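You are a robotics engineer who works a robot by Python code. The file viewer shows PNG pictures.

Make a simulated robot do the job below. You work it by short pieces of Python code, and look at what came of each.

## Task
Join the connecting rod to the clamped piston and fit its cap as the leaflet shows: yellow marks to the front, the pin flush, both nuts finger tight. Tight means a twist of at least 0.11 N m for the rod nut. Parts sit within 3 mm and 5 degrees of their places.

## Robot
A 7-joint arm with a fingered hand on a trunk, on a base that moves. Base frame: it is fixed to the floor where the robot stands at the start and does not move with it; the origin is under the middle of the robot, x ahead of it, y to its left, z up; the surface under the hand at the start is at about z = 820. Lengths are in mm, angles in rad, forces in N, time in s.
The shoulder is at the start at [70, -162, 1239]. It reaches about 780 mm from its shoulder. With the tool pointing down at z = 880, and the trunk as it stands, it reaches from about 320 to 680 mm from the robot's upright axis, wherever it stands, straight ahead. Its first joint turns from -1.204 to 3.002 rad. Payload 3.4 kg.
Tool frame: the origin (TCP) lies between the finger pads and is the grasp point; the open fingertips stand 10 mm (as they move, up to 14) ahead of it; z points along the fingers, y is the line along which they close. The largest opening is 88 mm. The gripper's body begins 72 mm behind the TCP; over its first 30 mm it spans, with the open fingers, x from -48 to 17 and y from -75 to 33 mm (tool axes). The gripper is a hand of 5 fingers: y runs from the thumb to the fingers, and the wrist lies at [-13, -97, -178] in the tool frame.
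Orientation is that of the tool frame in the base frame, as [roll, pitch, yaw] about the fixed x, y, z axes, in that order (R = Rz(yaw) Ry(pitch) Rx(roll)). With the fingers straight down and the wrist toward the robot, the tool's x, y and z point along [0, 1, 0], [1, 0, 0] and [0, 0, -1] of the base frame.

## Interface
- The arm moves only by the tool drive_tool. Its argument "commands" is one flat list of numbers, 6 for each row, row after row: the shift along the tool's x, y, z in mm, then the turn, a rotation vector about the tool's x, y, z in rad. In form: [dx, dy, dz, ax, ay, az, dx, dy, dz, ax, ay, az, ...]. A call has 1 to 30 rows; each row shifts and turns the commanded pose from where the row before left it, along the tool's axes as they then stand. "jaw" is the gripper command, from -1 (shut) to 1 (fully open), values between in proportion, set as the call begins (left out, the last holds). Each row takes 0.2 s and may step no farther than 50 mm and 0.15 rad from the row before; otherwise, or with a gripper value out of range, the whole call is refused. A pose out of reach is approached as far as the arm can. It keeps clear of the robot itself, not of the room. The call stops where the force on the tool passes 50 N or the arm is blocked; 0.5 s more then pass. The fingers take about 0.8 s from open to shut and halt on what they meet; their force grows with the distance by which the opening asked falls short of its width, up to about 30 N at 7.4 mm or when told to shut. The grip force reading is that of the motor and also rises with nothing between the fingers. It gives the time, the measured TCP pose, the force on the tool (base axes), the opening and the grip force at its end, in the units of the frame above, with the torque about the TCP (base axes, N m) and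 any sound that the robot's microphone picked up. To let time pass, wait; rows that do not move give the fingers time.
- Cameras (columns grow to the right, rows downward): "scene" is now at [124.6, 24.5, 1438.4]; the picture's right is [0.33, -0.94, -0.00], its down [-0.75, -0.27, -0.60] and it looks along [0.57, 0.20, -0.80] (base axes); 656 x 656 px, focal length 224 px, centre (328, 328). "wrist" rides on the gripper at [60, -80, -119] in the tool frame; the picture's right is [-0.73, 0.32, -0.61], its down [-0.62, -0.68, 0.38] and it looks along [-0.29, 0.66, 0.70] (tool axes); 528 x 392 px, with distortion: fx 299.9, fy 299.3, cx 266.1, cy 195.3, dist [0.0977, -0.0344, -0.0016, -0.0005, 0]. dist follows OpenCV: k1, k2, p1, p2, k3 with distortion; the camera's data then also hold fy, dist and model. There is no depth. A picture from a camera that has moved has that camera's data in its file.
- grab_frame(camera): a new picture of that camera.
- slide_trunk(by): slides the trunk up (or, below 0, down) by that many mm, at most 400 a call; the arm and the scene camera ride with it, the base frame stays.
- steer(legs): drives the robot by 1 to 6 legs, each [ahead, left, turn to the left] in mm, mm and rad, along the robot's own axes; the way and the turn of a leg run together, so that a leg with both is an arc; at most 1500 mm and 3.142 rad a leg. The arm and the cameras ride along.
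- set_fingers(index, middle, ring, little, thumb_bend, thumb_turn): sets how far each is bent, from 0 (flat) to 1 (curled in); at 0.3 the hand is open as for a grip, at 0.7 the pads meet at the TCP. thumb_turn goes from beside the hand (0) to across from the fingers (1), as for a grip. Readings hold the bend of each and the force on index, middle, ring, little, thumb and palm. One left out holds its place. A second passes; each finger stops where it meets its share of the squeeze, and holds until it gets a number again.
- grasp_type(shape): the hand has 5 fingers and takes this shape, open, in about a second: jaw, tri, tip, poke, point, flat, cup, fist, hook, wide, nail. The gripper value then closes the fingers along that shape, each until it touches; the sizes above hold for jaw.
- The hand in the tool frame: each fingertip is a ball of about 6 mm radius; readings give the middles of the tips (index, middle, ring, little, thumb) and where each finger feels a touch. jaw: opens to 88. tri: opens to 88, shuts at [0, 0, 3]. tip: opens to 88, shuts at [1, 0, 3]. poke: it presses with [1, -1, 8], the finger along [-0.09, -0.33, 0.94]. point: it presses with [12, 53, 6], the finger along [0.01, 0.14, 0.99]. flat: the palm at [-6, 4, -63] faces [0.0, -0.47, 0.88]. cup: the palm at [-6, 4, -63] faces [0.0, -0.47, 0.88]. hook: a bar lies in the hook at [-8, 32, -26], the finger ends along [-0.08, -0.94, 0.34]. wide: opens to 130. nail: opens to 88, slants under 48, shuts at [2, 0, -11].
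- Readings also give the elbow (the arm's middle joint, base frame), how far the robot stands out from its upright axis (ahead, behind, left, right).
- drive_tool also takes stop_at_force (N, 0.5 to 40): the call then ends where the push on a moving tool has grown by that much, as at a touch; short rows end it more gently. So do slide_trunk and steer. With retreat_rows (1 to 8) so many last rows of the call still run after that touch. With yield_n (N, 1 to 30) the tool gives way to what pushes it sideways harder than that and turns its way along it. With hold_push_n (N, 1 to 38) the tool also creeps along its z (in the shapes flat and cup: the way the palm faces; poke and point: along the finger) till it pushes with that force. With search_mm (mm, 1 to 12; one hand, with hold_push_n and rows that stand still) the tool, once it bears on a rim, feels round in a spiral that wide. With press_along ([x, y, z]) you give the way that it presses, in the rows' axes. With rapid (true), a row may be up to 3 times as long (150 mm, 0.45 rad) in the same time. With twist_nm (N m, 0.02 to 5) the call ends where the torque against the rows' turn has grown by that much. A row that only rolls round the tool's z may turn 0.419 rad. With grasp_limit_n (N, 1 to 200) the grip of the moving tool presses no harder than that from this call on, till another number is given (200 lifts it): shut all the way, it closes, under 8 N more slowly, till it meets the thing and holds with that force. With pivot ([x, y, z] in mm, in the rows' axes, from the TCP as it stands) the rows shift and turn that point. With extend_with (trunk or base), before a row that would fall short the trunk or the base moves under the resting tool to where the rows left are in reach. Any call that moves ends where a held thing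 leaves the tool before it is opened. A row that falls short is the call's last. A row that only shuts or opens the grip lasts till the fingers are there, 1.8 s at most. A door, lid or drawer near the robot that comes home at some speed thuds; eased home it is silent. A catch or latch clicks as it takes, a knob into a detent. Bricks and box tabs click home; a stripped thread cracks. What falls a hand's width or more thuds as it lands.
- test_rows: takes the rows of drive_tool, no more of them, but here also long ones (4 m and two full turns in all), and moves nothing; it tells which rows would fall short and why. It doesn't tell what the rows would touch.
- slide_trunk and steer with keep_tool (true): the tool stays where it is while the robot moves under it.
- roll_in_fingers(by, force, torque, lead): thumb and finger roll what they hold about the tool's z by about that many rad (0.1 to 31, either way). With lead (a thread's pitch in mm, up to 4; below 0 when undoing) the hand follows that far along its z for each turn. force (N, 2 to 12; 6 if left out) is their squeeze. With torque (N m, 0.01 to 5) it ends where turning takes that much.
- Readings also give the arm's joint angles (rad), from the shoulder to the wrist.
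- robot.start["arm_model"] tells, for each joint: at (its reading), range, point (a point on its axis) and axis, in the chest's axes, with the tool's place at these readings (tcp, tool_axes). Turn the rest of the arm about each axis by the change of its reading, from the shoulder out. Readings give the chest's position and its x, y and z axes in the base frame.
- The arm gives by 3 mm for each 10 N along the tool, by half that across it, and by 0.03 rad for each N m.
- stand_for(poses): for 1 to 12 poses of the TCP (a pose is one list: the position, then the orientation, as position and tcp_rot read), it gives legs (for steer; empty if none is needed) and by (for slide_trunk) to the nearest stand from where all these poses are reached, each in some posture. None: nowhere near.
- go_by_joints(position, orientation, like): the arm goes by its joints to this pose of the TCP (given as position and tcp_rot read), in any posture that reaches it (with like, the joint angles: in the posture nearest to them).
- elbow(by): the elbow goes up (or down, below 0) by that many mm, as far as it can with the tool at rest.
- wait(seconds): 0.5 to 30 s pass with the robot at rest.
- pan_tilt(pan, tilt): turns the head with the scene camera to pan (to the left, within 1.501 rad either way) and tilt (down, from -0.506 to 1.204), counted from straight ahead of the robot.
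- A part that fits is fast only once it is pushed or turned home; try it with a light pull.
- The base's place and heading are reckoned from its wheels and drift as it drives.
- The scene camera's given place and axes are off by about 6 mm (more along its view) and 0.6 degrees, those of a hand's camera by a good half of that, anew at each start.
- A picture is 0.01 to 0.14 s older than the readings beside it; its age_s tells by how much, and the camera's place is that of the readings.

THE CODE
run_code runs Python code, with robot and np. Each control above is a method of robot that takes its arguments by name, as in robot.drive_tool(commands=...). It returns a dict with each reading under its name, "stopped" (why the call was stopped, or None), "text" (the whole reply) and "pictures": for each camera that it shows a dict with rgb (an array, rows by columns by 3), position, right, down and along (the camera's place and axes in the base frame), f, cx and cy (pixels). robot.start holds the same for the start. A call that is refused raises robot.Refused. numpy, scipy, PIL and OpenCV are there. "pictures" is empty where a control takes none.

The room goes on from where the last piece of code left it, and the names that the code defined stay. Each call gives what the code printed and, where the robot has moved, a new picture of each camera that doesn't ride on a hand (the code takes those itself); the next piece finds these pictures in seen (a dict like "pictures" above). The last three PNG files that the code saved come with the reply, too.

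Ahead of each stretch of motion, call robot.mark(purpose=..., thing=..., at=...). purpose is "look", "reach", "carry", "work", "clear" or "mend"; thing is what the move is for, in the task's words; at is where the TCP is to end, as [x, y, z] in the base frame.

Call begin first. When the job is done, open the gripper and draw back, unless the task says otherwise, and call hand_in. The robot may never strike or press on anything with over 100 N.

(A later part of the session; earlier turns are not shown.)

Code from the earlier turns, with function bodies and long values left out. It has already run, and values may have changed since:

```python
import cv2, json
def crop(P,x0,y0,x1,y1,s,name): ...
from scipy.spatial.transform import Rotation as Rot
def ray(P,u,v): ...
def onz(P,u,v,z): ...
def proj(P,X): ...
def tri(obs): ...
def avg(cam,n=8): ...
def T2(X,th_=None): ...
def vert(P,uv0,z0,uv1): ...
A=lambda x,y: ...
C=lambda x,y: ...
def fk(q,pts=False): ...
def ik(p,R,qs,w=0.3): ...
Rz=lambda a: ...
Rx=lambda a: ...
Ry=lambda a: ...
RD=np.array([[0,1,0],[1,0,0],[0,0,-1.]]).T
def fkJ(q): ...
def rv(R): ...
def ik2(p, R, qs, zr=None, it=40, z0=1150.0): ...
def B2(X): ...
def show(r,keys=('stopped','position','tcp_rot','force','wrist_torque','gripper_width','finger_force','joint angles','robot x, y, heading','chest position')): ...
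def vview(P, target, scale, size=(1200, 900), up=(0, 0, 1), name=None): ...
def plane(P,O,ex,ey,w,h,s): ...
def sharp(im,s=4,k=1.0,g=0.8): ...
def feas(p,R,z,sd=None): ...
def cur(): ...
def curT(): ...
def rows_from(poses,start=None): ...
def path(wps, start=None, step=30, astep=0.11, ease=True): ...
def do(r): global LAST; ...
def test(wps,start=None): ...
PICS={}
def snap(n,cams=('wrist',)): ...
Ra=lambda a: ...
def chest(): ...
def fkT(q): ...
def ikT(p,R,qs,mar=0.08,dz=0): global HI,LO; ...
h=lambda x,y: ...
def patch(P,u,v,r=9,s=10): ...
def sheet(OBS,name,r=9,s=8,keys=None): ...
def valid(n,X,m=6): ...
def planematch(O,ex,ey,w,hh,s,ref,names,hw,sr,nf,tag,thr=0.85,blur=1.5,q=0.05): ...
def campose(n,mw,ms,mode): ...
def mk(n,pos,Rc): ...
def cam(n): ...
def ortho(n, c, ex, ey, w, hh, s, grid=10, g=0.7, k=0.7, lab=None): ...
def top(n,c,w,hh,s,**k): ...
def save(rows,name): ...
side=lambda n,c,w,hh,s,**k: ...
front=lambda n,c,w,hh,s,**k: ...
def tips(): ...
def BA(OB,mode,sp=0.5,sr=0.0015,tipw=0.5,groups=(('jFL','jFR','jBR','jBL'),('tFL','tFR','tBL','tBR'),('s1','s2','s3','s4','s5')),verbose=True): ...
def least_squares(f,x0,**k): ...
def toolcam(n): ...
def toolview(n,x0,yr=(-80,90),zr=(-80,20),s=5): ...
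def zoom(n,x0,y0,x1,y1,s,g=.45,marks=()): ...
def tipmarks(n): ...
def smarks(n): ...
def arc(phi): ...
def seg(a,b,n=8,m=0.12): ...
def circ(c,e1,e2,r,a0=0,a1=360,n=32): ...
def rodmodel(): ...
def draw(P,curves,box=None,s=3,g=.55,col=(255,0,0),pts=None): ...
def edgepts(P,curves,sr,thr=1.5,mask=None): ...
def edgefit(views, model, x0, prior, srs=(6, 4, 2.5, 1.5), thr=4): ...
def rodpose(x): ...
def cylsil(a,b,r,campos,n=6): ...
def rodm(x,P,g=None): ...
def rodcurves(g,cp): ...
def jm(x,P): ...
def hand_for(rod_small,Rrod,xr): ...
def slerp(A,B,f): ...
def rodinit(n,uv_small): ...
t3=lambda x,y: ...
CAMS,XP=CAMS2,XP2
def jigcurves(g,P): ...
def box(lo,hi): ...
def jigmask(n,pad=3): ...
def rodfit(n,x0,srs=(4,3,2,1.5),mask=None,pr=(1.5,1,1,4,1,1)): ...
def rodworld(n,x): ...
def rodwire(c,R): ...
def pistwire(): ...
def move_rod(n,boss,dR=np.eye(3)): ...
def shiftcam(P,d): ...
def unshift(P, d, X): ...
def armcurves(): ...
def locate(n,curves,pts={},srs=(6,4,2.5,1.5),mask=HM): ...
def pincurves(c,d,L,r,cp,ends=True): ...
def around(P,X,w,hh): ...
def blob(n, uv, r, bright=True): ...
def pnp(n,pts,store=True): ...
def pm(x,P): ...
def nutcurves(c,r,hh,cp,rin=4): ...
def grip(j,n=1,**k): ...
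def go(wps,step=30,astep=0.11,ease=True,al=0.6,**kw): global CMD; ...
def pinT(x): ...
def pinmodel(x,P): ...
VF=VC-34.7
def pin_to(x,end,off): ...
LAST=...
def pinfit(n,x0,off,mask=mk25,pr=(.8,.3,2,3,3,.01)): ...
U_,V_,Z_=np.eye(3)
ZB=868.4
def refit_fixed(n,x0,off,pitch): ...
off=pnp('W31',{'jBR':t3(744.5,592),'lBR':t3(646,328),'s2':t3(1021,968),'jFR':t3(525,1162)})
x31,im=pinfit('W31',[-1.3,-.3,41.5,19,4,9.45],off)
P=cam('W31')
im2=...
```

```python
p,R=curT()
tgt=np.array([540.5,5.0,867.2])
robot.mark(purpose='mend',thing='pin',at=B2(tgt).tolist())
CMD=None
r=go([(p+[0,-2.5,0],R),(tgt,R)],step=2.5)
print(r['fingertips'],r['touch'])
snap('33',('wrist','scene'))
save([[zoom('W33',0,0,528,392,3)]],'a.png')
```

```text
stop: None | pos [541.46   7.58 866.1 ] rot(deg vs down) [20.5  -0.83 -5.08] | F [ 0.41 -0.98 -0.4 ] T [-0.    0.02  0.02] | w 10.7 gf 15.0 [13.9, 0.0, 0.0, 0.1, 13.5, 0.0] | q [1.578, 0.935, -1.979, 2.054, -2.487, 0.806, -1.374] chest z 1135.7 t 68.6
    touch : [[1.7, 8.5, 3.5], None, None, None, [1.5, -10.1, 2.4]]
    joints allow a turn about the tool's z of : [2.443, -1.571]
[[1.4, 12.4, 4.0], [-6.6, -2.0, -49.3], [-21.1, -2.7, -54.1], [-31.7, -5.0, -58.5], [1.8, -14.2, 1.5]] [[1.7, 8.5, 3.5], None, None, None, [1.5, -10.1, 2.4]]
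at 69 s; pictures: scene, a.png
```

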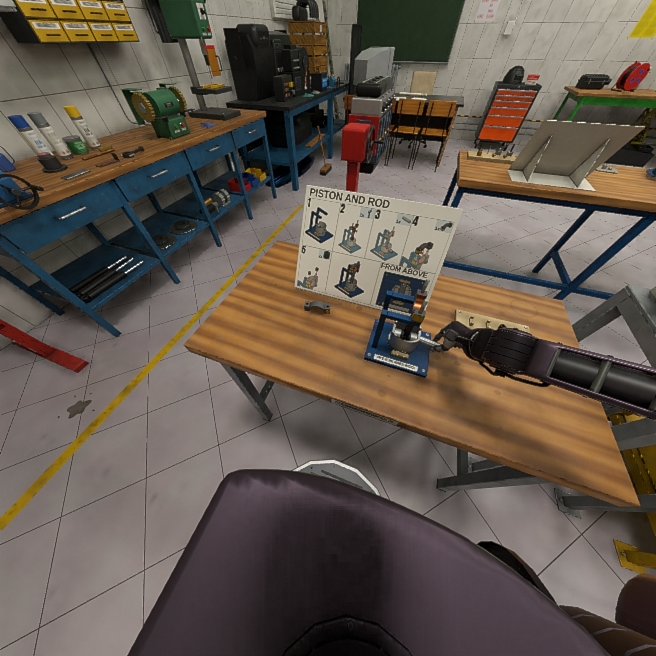

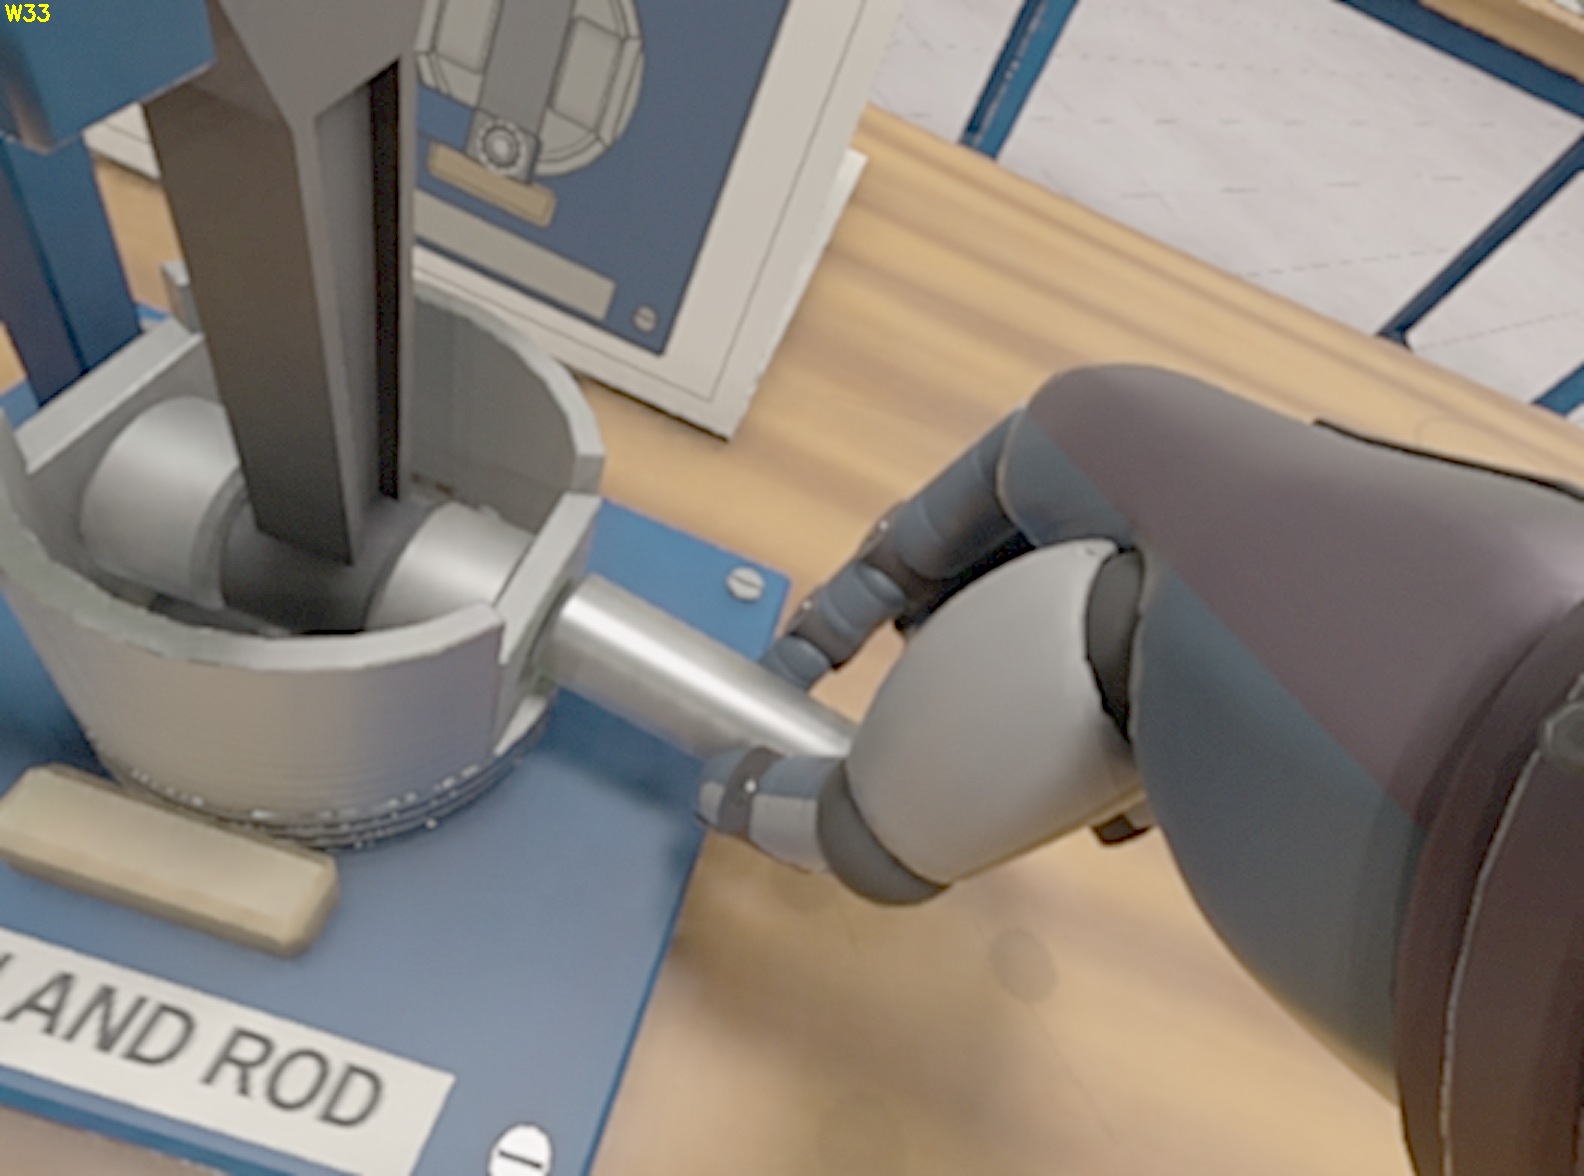

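```python
off=pnp('W33',{'jFR':t3(520,1153),'jBR':t3(745,583)})
x33,im=pinfit('W33',[-0.9,-0.3,41.3,18.5,0,9.45],off)
x33b,im2=refit_fixed('W33',x33,off,19.5)
P=cam('W33')
im3=draw(P,[circ([540.6,VF,ZB],[0,1,0],9.5),circ([540.6,VF,ZB],[0,1,0],11)],(140,160,240,260),10) if True else None
save([[im,im2]],'a.png');save([[im3,top('W33',(540,25,835),110,90,8)[:1000] if False else im3*0]],'b.png')
save([[top('W33',(540,25,835),110,90,8)]],'c.png')
```

```text
W33 cam corr [-1.33  0.06  0.76] [0.   0.02 0.01] res [-0.02  0.11  0.03 -0.15]
   true TCP - read TCP [-1.38  0.07  0.73]
W33 [-1.03 -0.34 41.16 15.55 -0.09  9.45] [0.23 0.29 0.14 1.34 0.91 0.01] 0.07 left end [542.66  48.47 870.71] dir deg [ 5.02 56.86  4.95]
W33 [-1.4  -1.09 41.14 19.5   2.35  9.45] [0.44 0.68 0.14 0.01 0.44 0.01] 0.13 left end [543.92  48.19 868.56] dir deg [ 7.32 56.82  0.99]
Traceback (most recent call last):
  File "code71", line 5, in <module>
    im3=draw(P,[circ([540.6,VF,ZB],[0,1,0],9.5),circ([540.6,VF,ZB],[0,1,0],11)],(140,160,240,260),10) if True else None
                ~~~~^^^^^^^^^^^^^^^^^^^^^^^^^^^
TypeError: circ() missing 1 required positional argument: 'r'
at 69 s; pictures: none, as the robot has not moved
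```

```python
save([[im,im2]],'a.png')
save([[top('W33',(540,25,835),110,90,8),top('W30',(540,25,835),110,90,8)]],'c.png')
save([[zoom('W30',140,160,300,290,6),zoom('W33',140,160,300,290,6)]],'b.png')
```

```text
at 69 s; pictures: c.png, b.png
```

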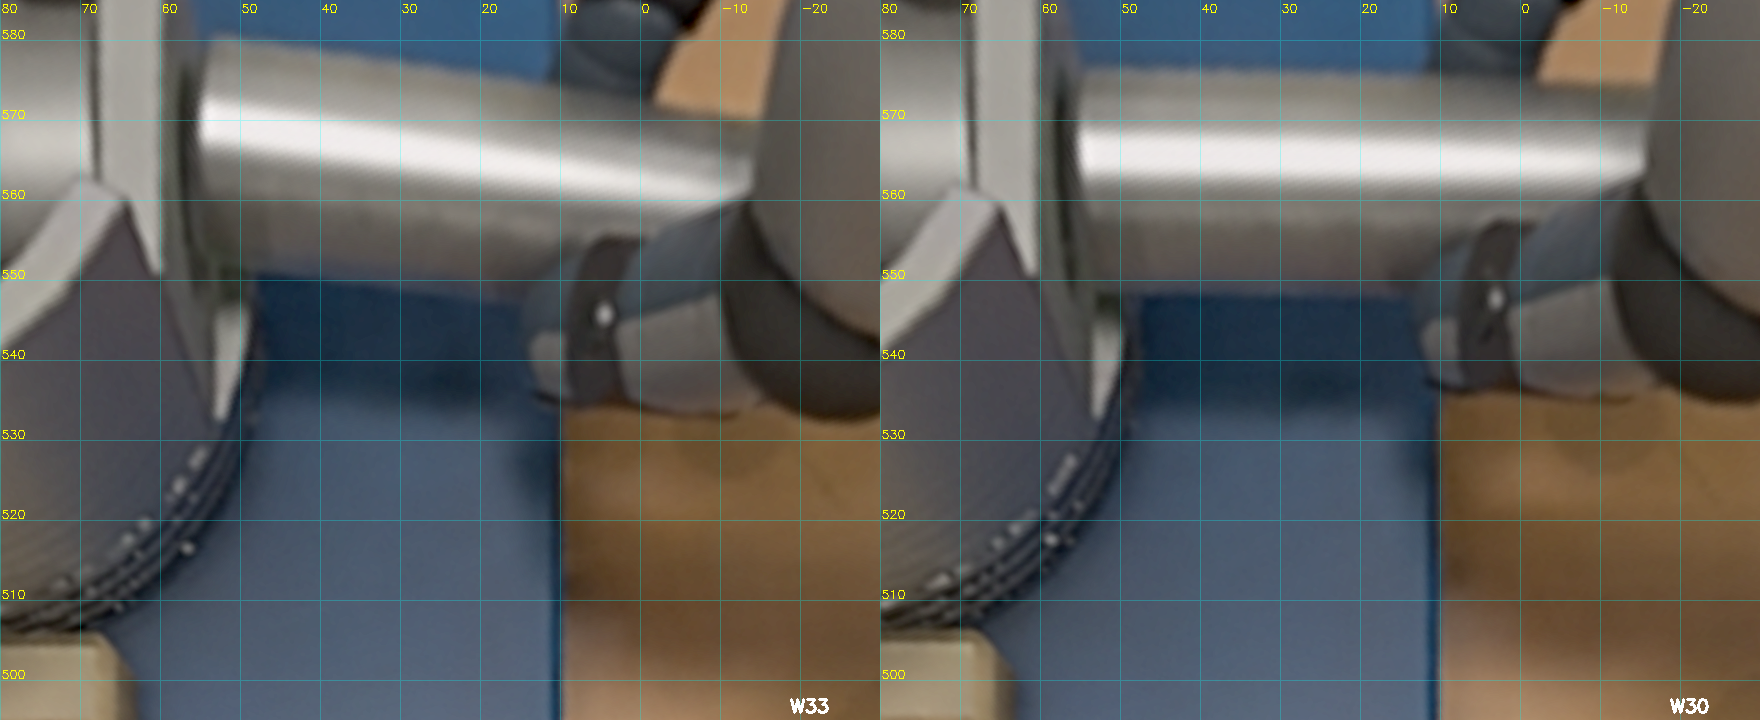

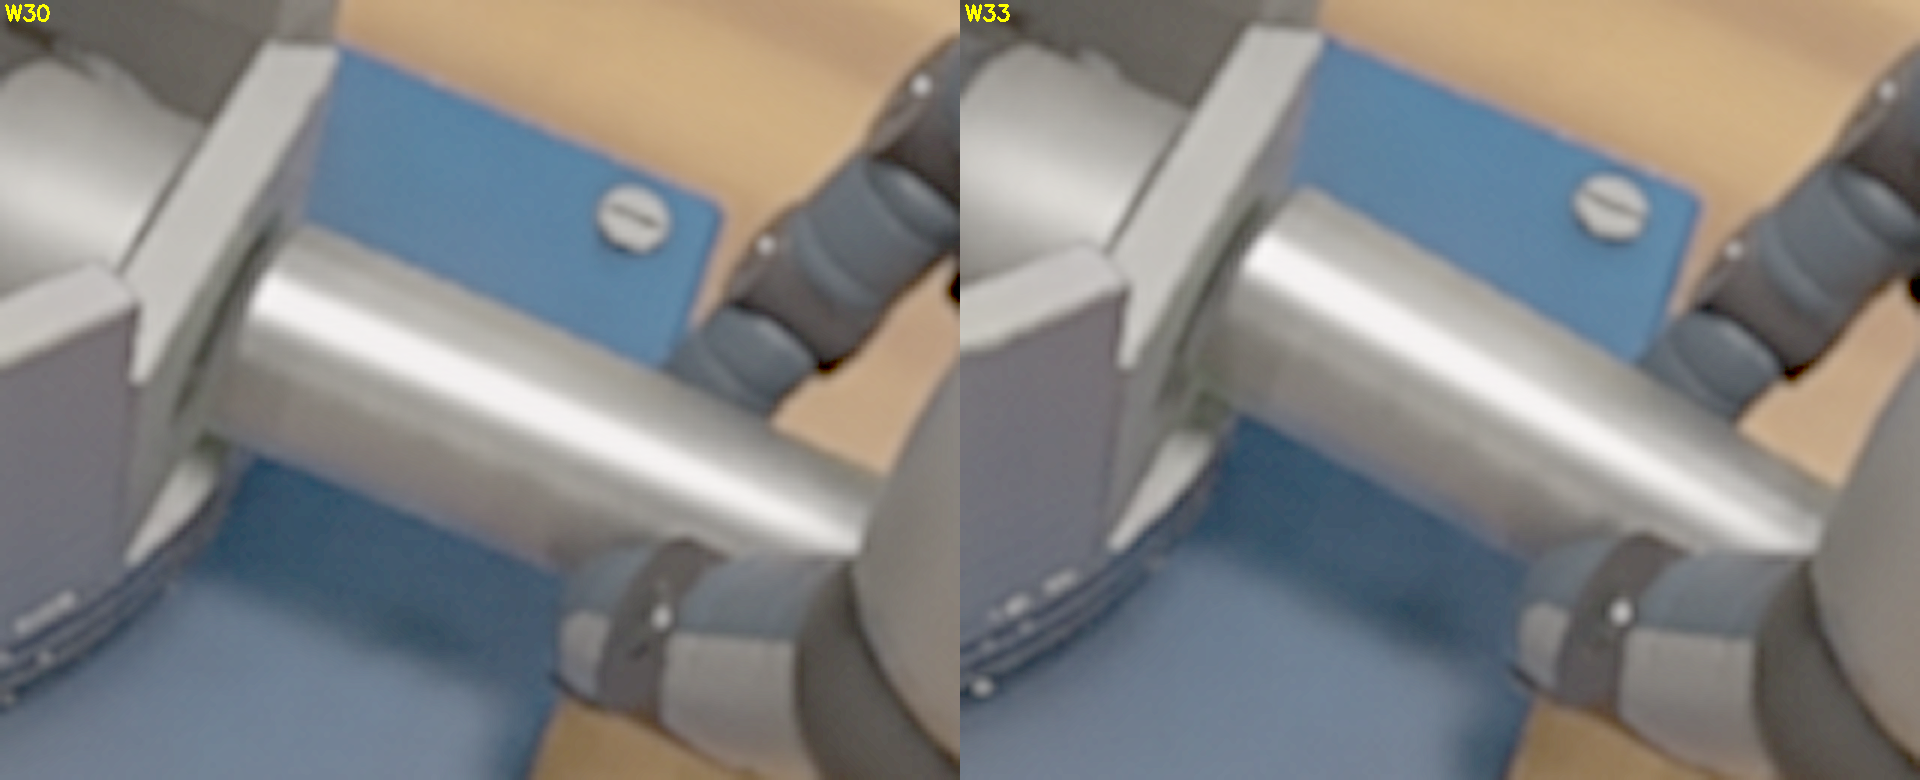

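```python
xm=0.7*x33+0.3*x33b
pt,Rt=pin_to(xm,[540.6,48.6,868.4],off)
print(pt,np.degrees(Rot.from_matrix(Rt@RD.T).as_rotvec()))
robot.mark(purpose='carry',thing='pin',at=B2(pt).tolist())
CMD=None
r=go([(pt,Rt)],step=2.5,astep=0.04)
print(r['fingertips'],r['touch'])
snap('34')
save([[zoom('W34',0,0,528,392,3)]],'a.png')
```

```text
[543.11   7.55 867.13] [16.74  0.03  0.62]
stop: None | pos [542.85   7.64 867.6 ] rot(deg vs down) [16.62 -0.11  0.6 ] | F [ 0.66 -0.86 -0.3 ] T [ 0.01 -0.03 -0.03] | w 10.6 gf 14.7 [13.8, 0.0, 0.0, 0.1, 13.7, 0.1] | q [1.627, 0.913, -2.018, 2.032, -2.421, 0.78, -1.515] chest z 1135.7 t 69.6
    touch : [[1.6, 8.8, 3.4], None, None, None, [1.5, -9.8, 2.2]]
    joints allow a turn about the tool's z of : [2.269, -0.698]
[[1.3, 11.8, 4.4], [-6.6, -2.0, -49.3], [-21.1, -2.7, -54.1], [-31.7, -5.0, -58.5], [1.6, -13.5, 1.7]] [[1.6, 8.8, 3.4], None, None, None, [1.5, -9.8, 2.2]]
at 70 s; pictures: scene, a.png
```

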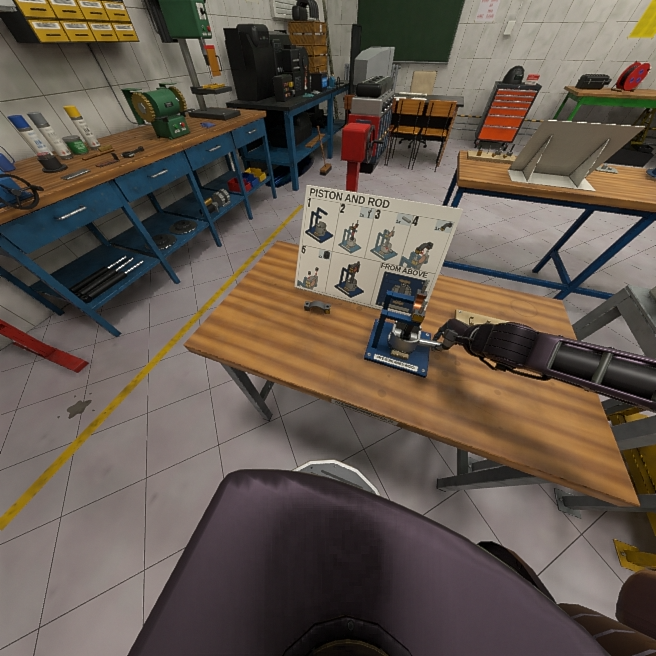

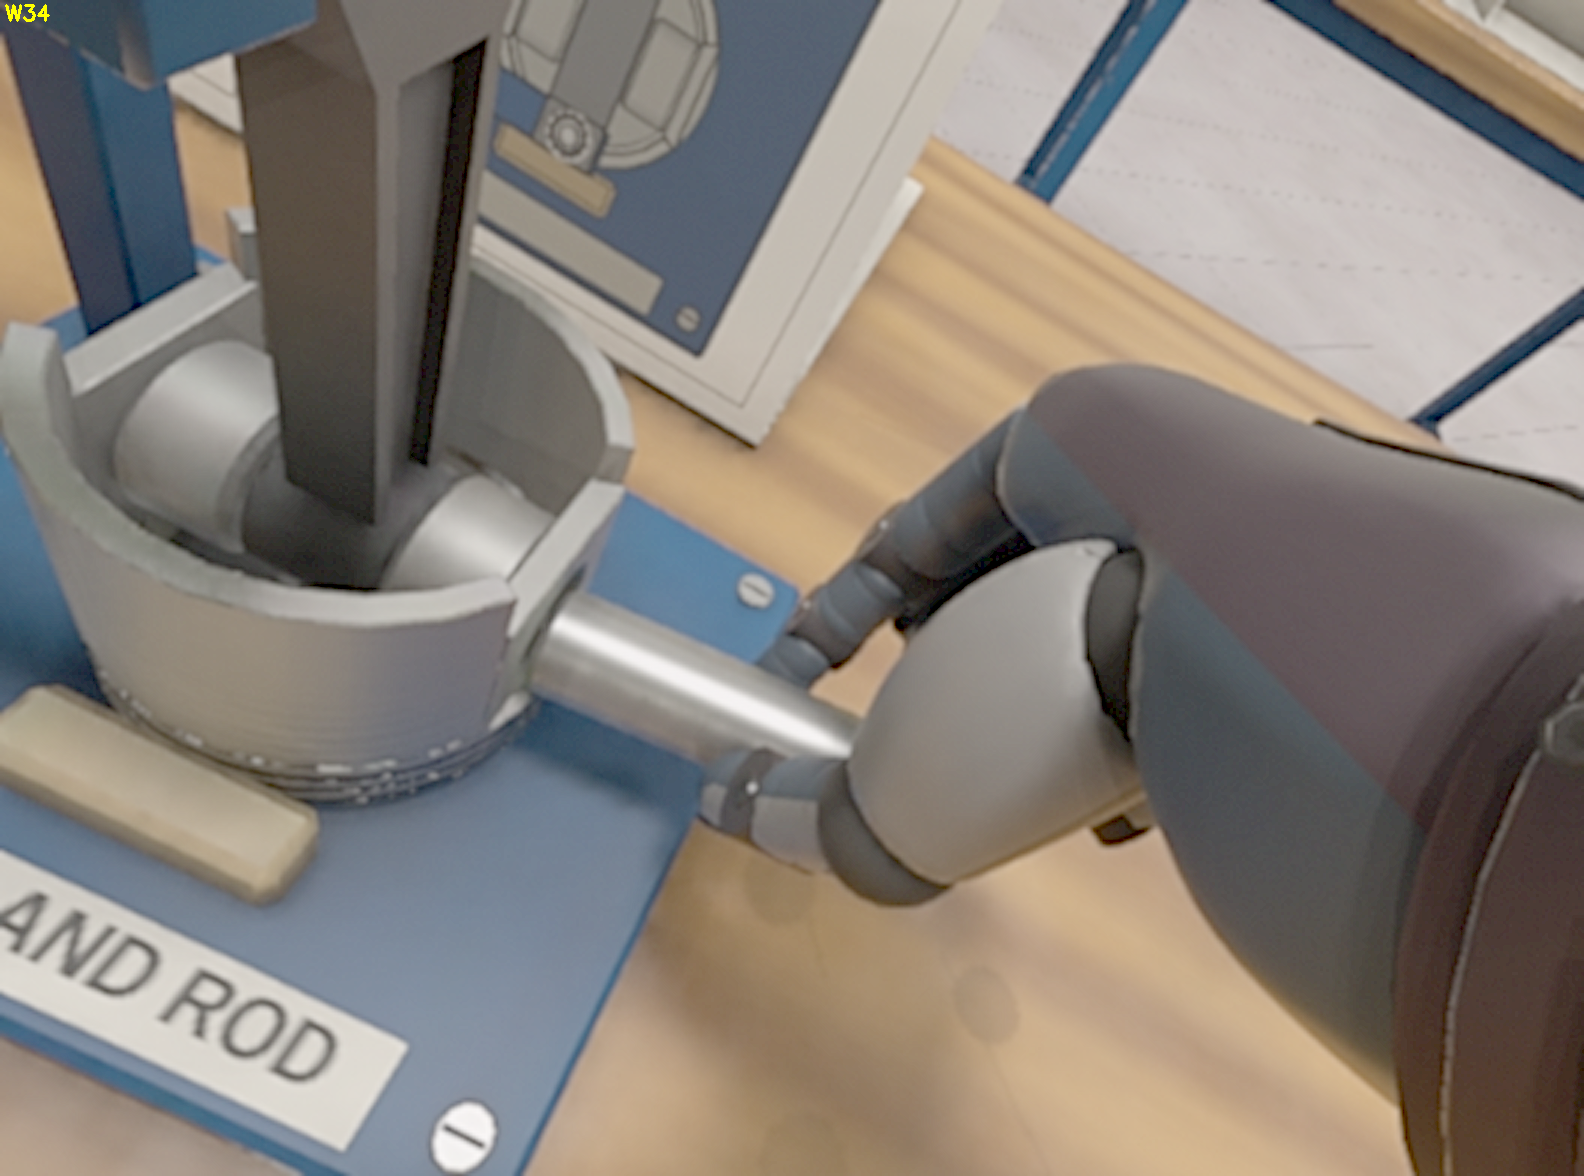

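```python
off=pnp('W34',{'jFR':t3(464,1137),'jBR':t3(755,591)})
x34,im=pinfit('W34',[-0.9,-0.3,41.3,17.5,-3,9.45],off)
x34b,im2=refit_fixed('W34',x34,off,19.5)
P=cam('W34')
cs=[circ([540.6,VF,ZB],U_,Z_,9.5),circ([540.6,VF,ZB],U_,Z_,11)]
save([[top('W34',(540,25,835),110,90,8),top('W30',(540,25,835),110,90,8)]],'c.png')
save([[draw(P,cs,(140,160,300,290),6),zoom('W34',140,160,300,290,6)]],'b.png')
```

```text
W34 cam corr [-0.74  0.06  0.23] [ 0.    0.01 -0.04] res [-0.09  0.01  0.14  0.02]
   true TCP - read TCP [-0.79  0.    0.21]
W34 [-0.69 -0.28 41.24 20.19 -3.41  9.45] [0.22 0.29 0.1  1.32 0.85 0.01] 0.07 left end [538.67  48.62 865.48] dir deg [-3.76 57.06 -3.61]
W34 [-0.66 -0.2  41.25 19.5  -3.83  9.45] [0.21 0.28 0.1  0.01 0.32 0.01] 0.06 left end [538.41  48.67 865.89] dir deg [-4.16 57.07 -2.93]
at 70 s; pictures: c.png, b.png
```

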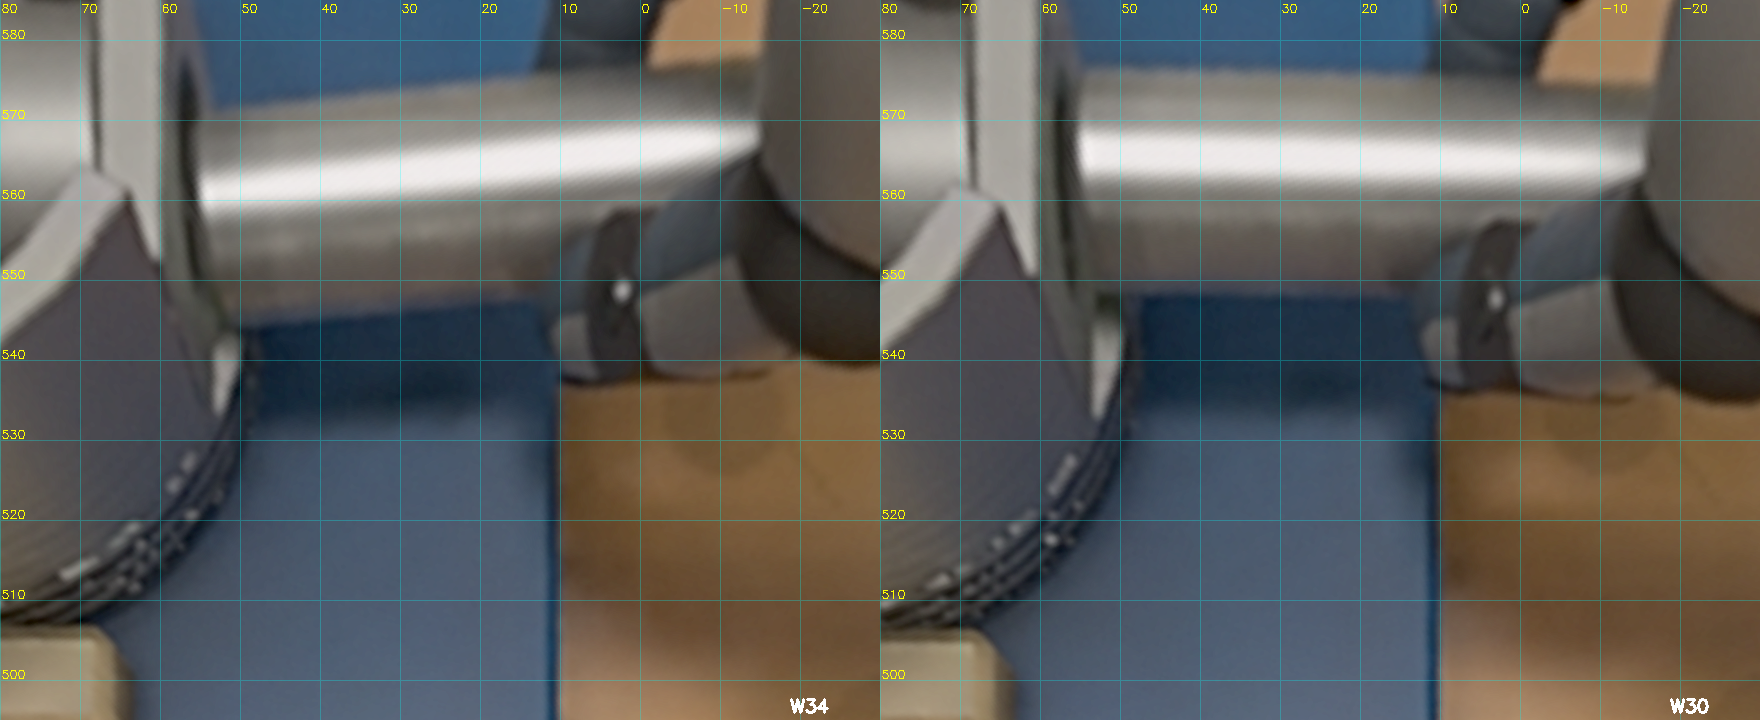

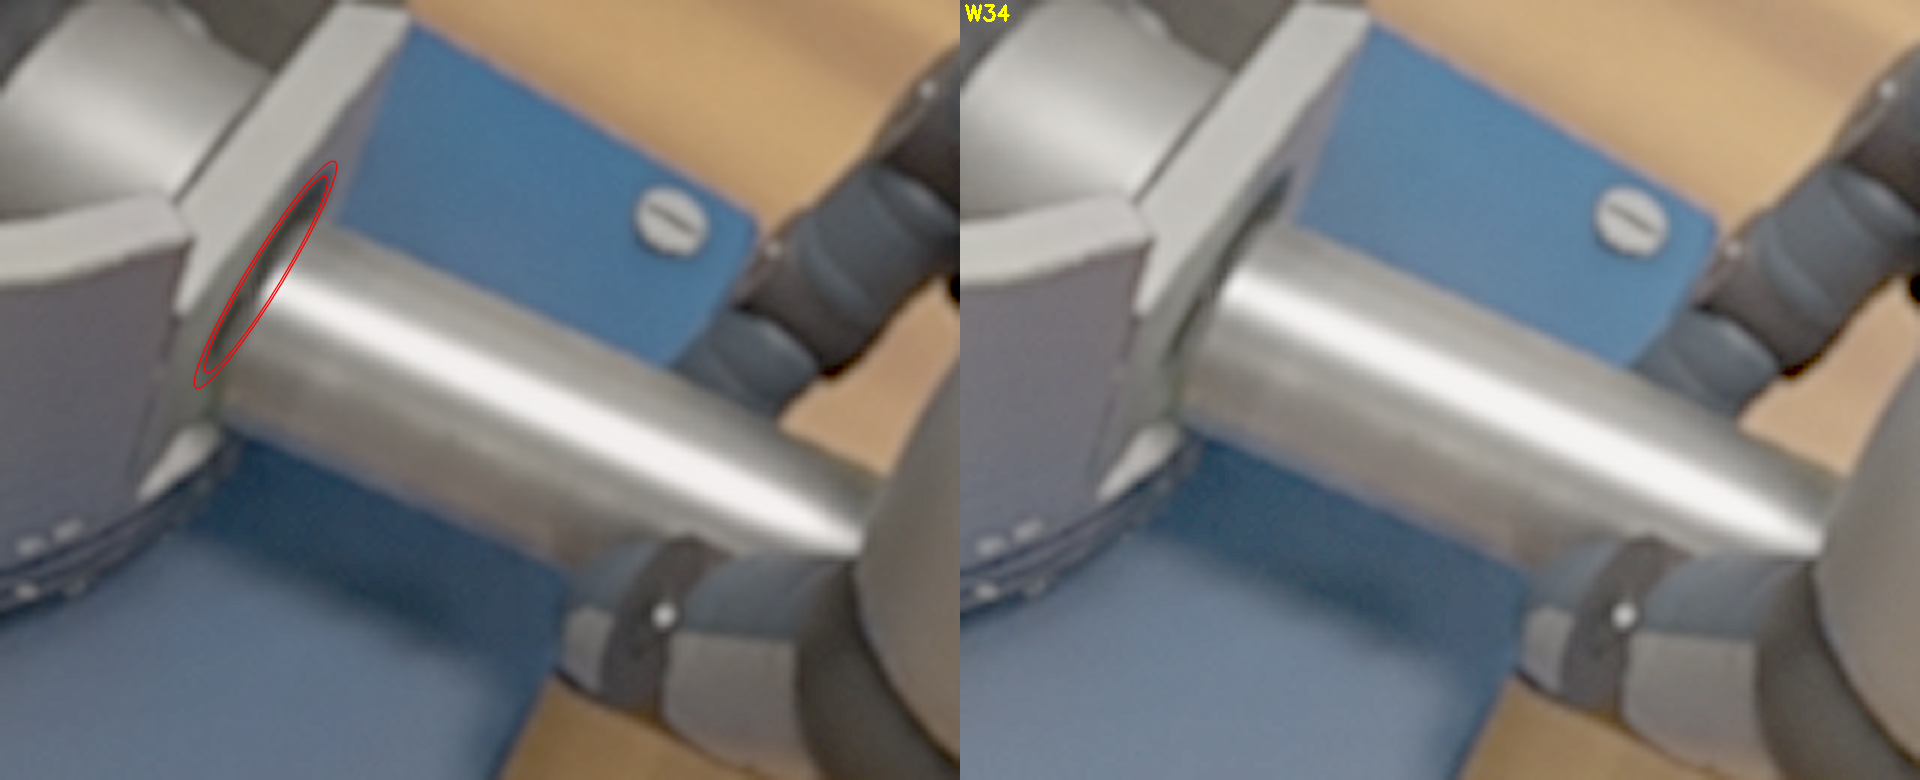

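```python
xm=0.5*x34+0.5*x34b; xm[3]+=0.3; xm[4]+=0.15
pt,Rt=pin_to(xm,[540.6,48.7,868.4],off)
print(pt,np.degrees(Rot.from_matrix(Rt@RD.T).as_rotvec()))
robot.mark(purpose='carry',thing='pin',at=B2(pt).tolist())
r=go([(pt,Rt)],step=2.5,astep=0.04)
print(r['fingertips'],r['touch'])
snap('35')
P=cam('W35')
def findscrew(n,k,rad=7):
    P=cam(n);uv=proj(P,T2(XP[k]))[0];return uv
print(findscrew('W35','jFR')*3,findscrew('W35','jBR')*3)
save([[zoom('W35',0,0,528,392,3)]],'a.png')
```

```text
[542.07   7.49 867.97] [20.18 -0.69 -3.2 ]
stop: None | pos [540.7    6.89 870.2 ] rot(deg vs down) [20.33 -0.64 -3.41] | F [ 0.66 -0.54 -0.8 ] T [ 0.    0.   -0.01] | w 10.6 gf 15.3 [13.9, 0.0, 0.1, 0.1, 13.7, 0.0] | q [1.587, 0.942, -1.981, 2.049, -2.464, 0.784, -1.421] chest z 1135.7 t 70.7
    touch : [[1.4, 9.0, 4.4], None, None, None, [0.9, -11.0, 2.2]]
    joints allow a turn about the tool's z of : [2.443, -1.571]
[[1.3, 11.8, 4.4], [-6.6, -2.0, -49.3], [-21.1, -2.7, -54.1], [-31.7, -5.0, -58.5], [1.6, -13.5, 1.7]] [[1.4, 9.0, 4.4], None, None, None, [0.9, -11.0, 2.2]]
[ 498.78 1150.98] [742.47 591.8 ]
at 71 s; pictures: scene, a.png
```

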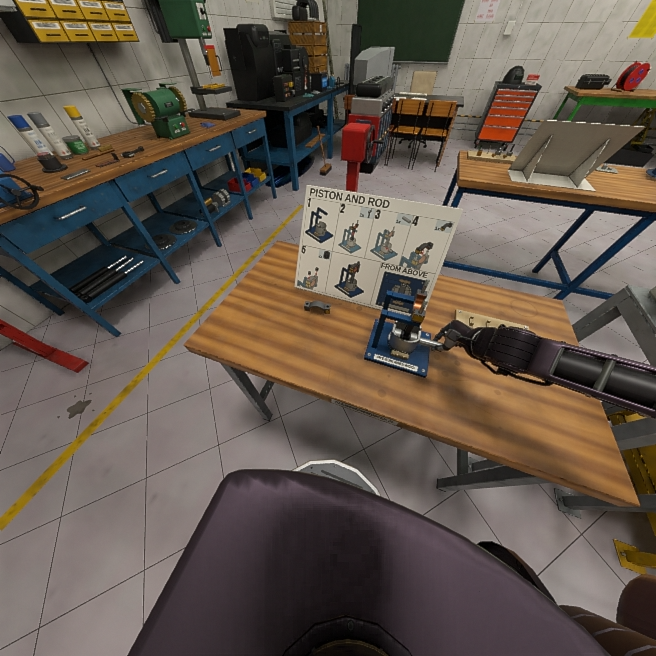

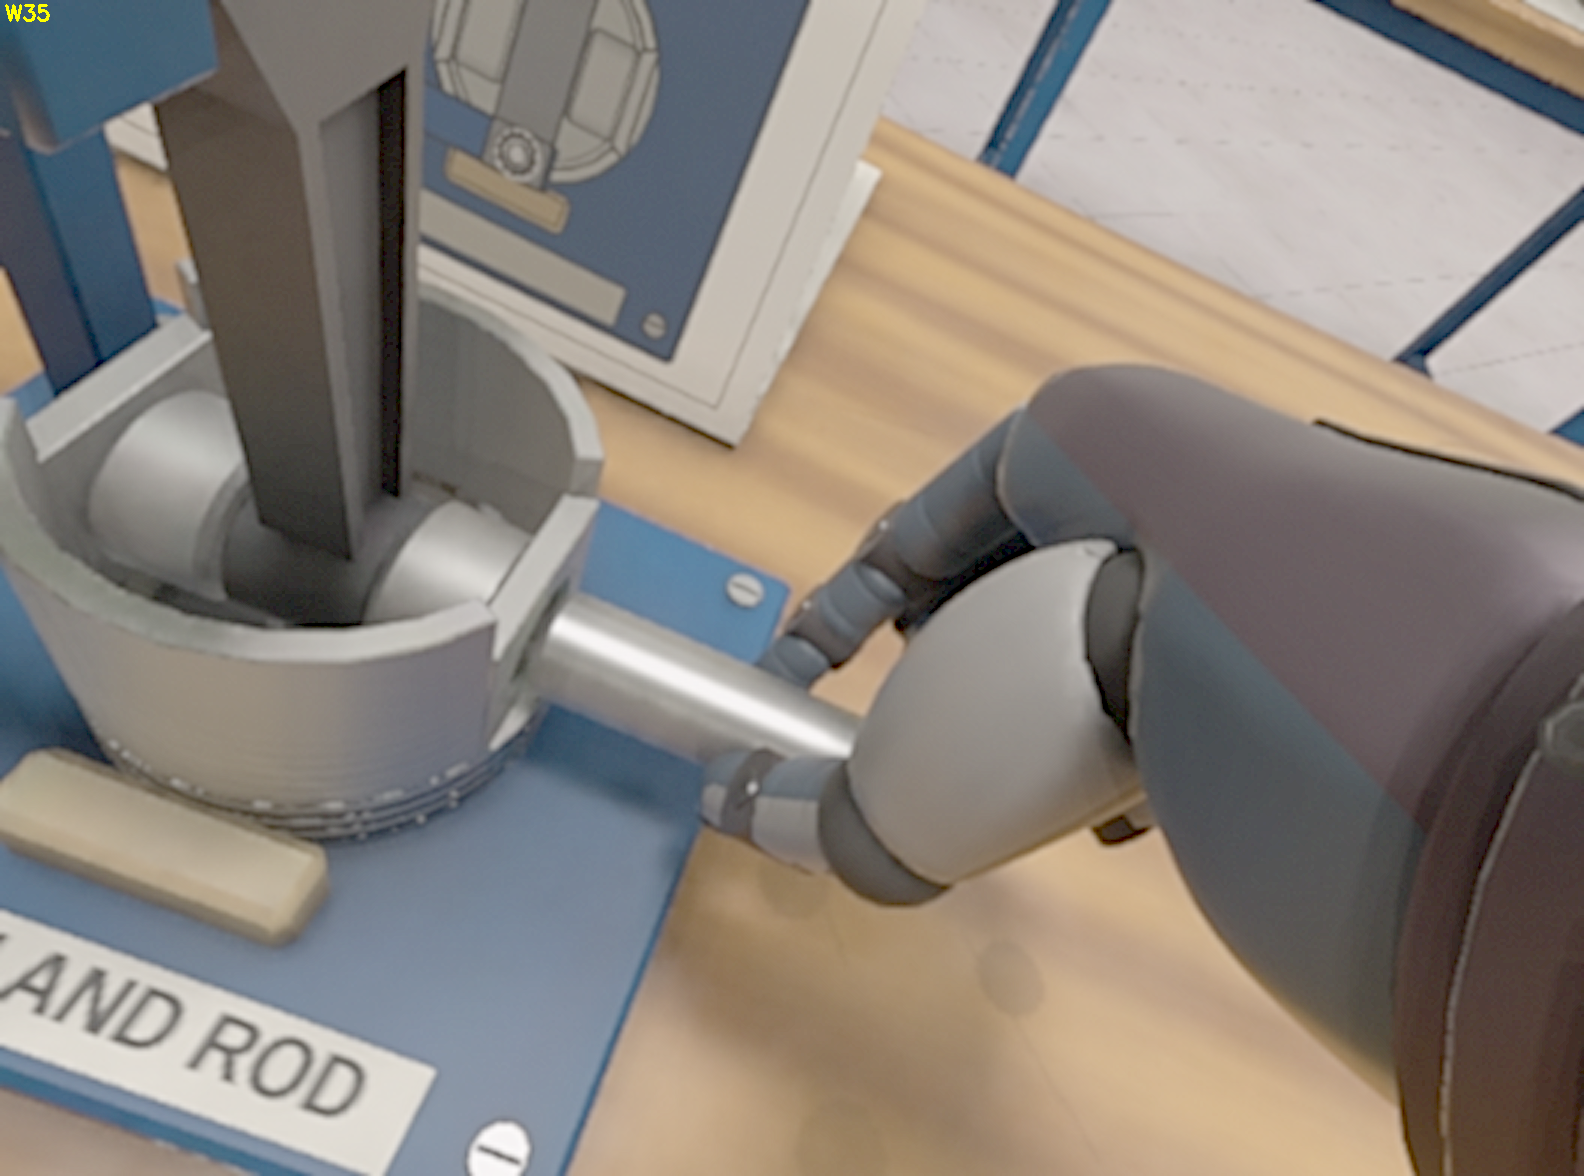

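```python
off=pnp('W35',{'jFR':t3(498,1154),'jBR':t3(743.5,590.5)})
x35,im=pinfit('W35',[-0.7,-0.3,41.3,20,-3.5,9.45],off)
x35b,im2=refit_fixed('W35',x35,off,20)
P=cam('W35')
save([[top('W35',(540,25,835),110,90,8),top('W30',(540,25,835),110,90,8)]],'c.png')
save([[draw(P,cs,(140,160,300,290),6),zoom('W35',140,160,300,290,6)]],'b.png')
for n in ['W28','W29','W30','W31','W33','W34','W35']:
    if n in PICS: print(n,T2(PICS[n]['tcp'][0]),PICS[n]['read']['joint angles'],PICS[n]['read']['chest position'],PICS[n]['read']['elbow'])
```

```text
W35 cam corr [ 0.45 -0.15 -1.03] [-0.    0.02 -0.02] res [ 0.   -0.09 -0.02  0.18]
   true TCP - read TCP [ 0.39 -0.18 -1.06]
W35 [-0.78 -0.25 41.32 19.59 -4.13  9.45] [0.21 0.29 0.11 1.22 0.78 0.01] 0.08 left end [539.99  47.98 869.87] dir deg [-0.44 57.29  0.7 ]
W35 [-0.77 -0.24 41.3  20.   -3.89  9.45] [0.2  0.27 0.11 0.01 0.31 0.01] 0.06 left end [540.17  47.97 869.58] dir deg [-0.21 57.29  0.29]
W28 [538.96   1.14 870.3 ] [1.632, 0.963, -2.033, 2.023, -2.393, 0.67, -1.531] [-1.8, 133.6, 1134.7] [380.0, -160.5, 1135.8]
W29 [538.99   1.24 870.3 ] [1.632, 0.963, -2.033, 2.023, -2.393, 0.67, -1.531] [-1.8, 133.6, 1134.7] [380.0, -160.5, 1135.8]
W30 [542.91   5.93 867.4 ] [1.588, 0.937, -1.984, 2.053, -2.478, 0.803, -1.379] [-1.8, 133.7, 1134.7] [382.7, -152.2, 1128.1]
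W31 [541.02   8.15 869.3 ] [1.587, 0.932, -1.979, 2.059, -2.48, 0.815, -1.374] [-2.7, 133.0, 1136.6] [384.8, -150.1, 1125.0]
W33 [541.46   7.58 866.1 ] [1.578, 0.935, -1.979, 2.054, -2.487, 0.806, -1.374] [-3.5, 134.5, 1135.7] [383.4, -150.6, 1125.3]
W34 [542.85   7.64 867.6 ] [1.627, 0.913, -2.018, 2.032, -2.421, 0.78, -1.515] [-3.5, 134.6, 1135.7] [385.5, -144.6, 1134.1]
W35 [540.7    6.89 870.2 ] [1.587, 0.942, -1.981, 2.049, -2.464, 0.784, -1.421] [-3.6, 134.6, 1135.7] [379.4, -154.6, 1127.1]
at 71 s; pictures: c.png, b.png
```

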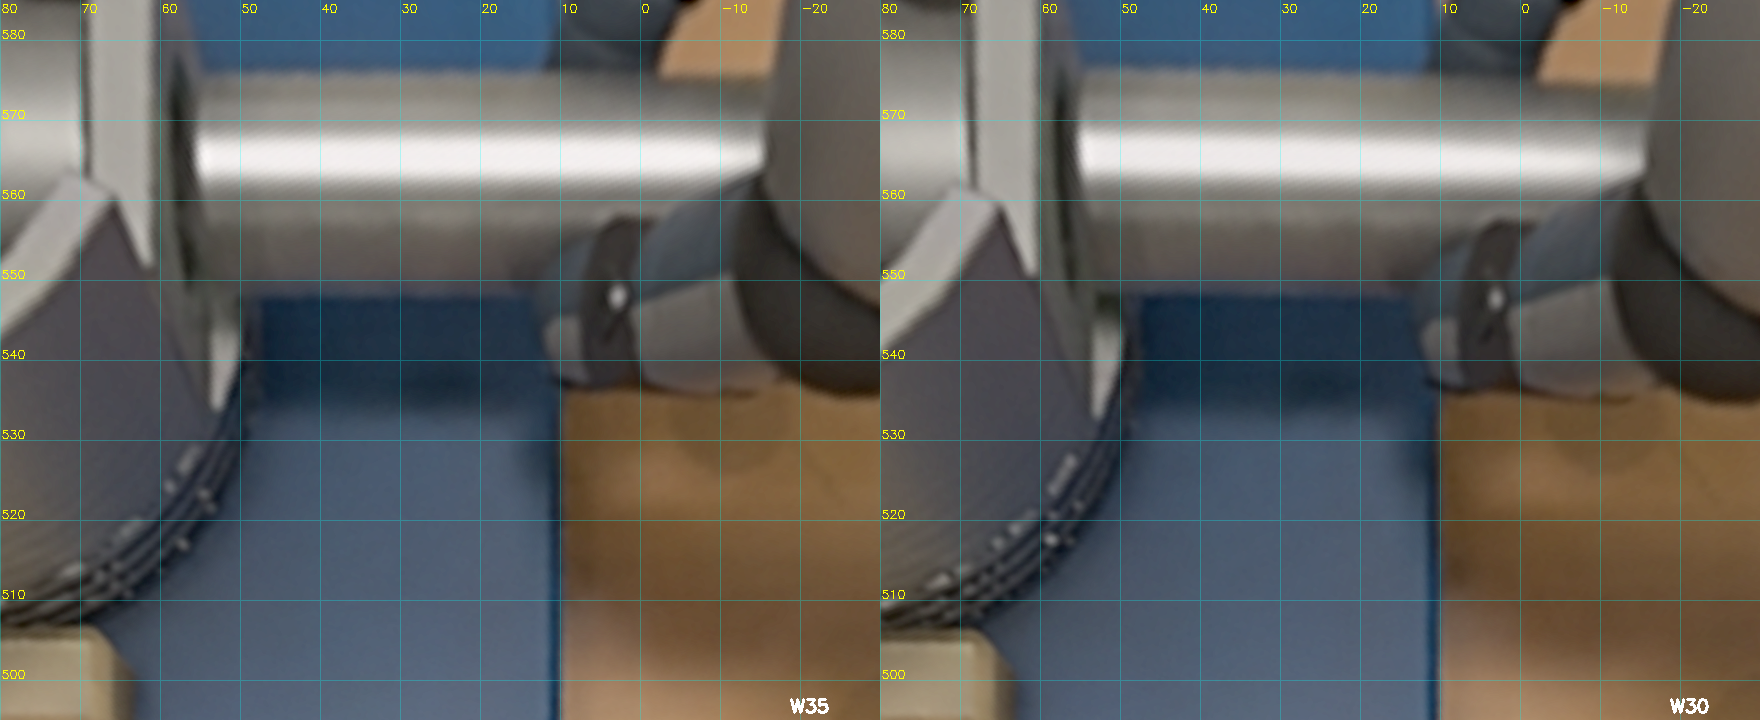

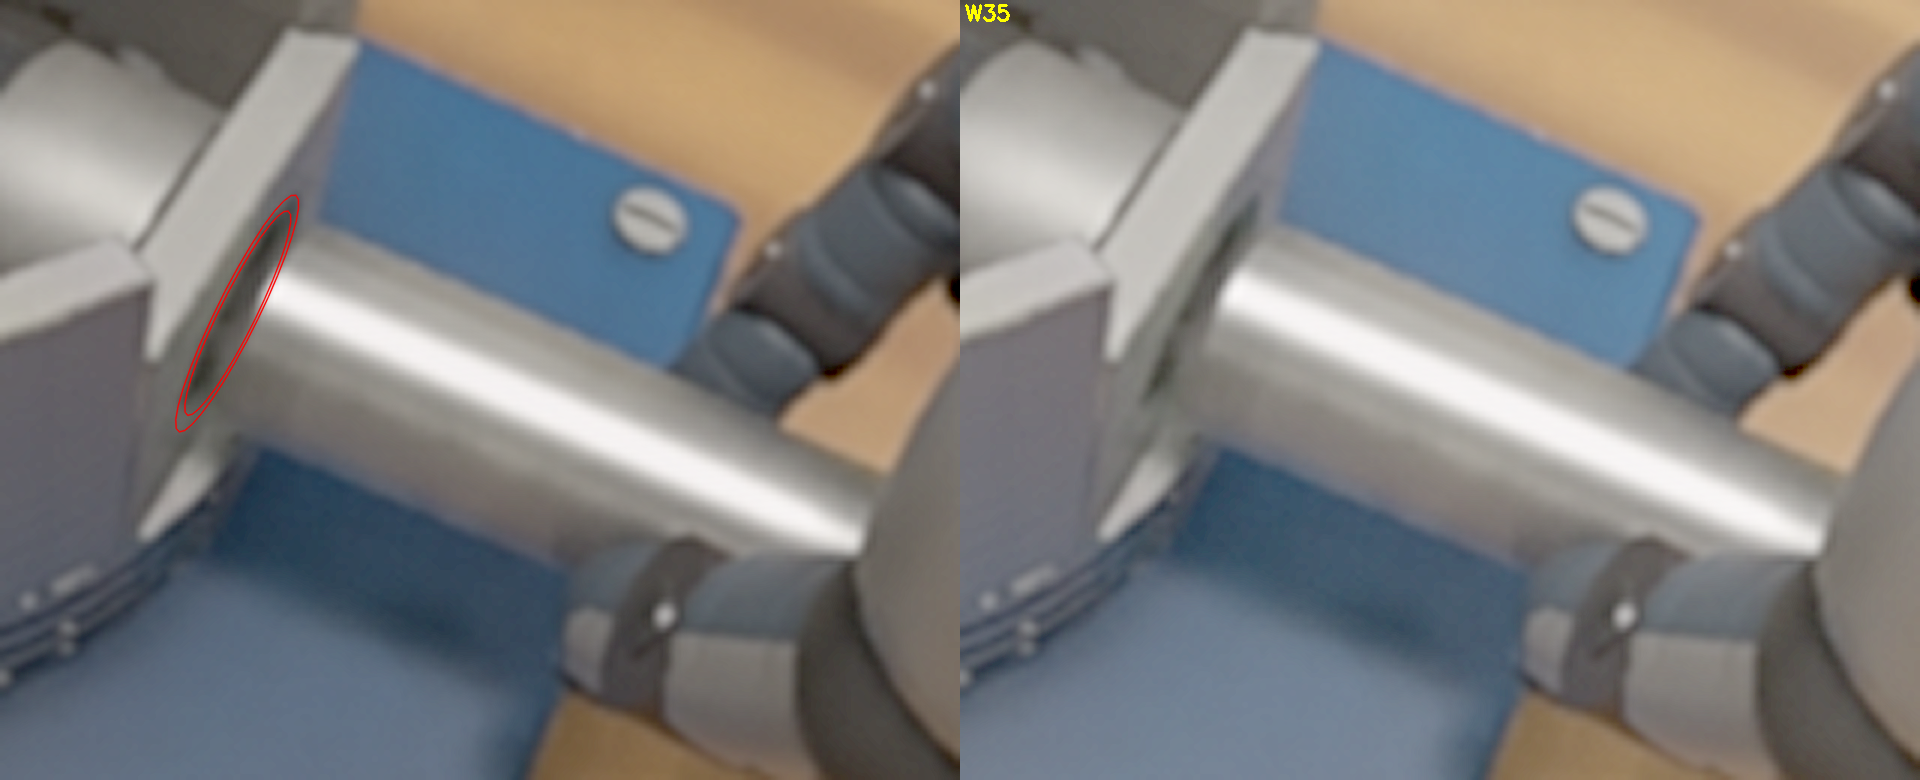

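```python
def rel(ds,**kw):
    global CMD
    p,R=curT();rows=[]
    for d in ds: rows+=list(R.T@np.array(d,float))+[0,0,0]
    CMD=None
    return do(robot.drive_tool(commands=[float(x) for x in rows],**kw))
p,R=curT()
robot.mark(purpose='work',thing='pin',at=B2(p+[0.5,14,-1.2]).tolist())
r=rel([(0.5,0.5,-1.2),(0,1,0),(0,1,0),(0,1,0),(0,1.5,0),(0,2,0),(0,3,0),(0,4,0)],stop_at_force=4)
print(r['fingertips'],r['touch'])
snap('36')
save([[zoom('W36',0,0,528,392,3)]],'a.png')
```

```text
stop: stopped in row 7: the force on the tool changed by as much as was asked; the commanded pose now lies on the row's line, as far along as the tool got | pos [543.3    8.65 867.4 ] rot(deg vs down) [20.16 -0.76 -3.48] | F [ 0.11 -3.42 -1.7 ] T [-0.03  0.   -0.02] | w 12.6 gf 14.4 [15.0, 0.1, 0.0, 0.0, 14.8, 0.0] | q [1.58, 0.932, -1.977, 2.042, -2.468, 0.789, -1.415] chest z 1135.7 t 72.5
    touch : [[1.8, 7.5, 3.4], None, None, None, [0.0, -11.1, 2.4]]
    joints allow a turn about the tool's z of : [2.443, -1.571]
    stopped in row 7 : the force on the tool changed by as much as was asked; the commanded pose now lies on the row's line, as far along as the tool got
[[2.4, 11.6, 4.5], [-6.6, -2.0, -49.3], [-21.1, -2.7, -54.1], [-31.7, -5.0, -58.5], [-0.2, -13.4, 1.5]] [[1.8, 7.5, 3.4], None, None, None, [0.0, -11.1, 2.4]]
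at 72 s; pictures: scene, a.png
```

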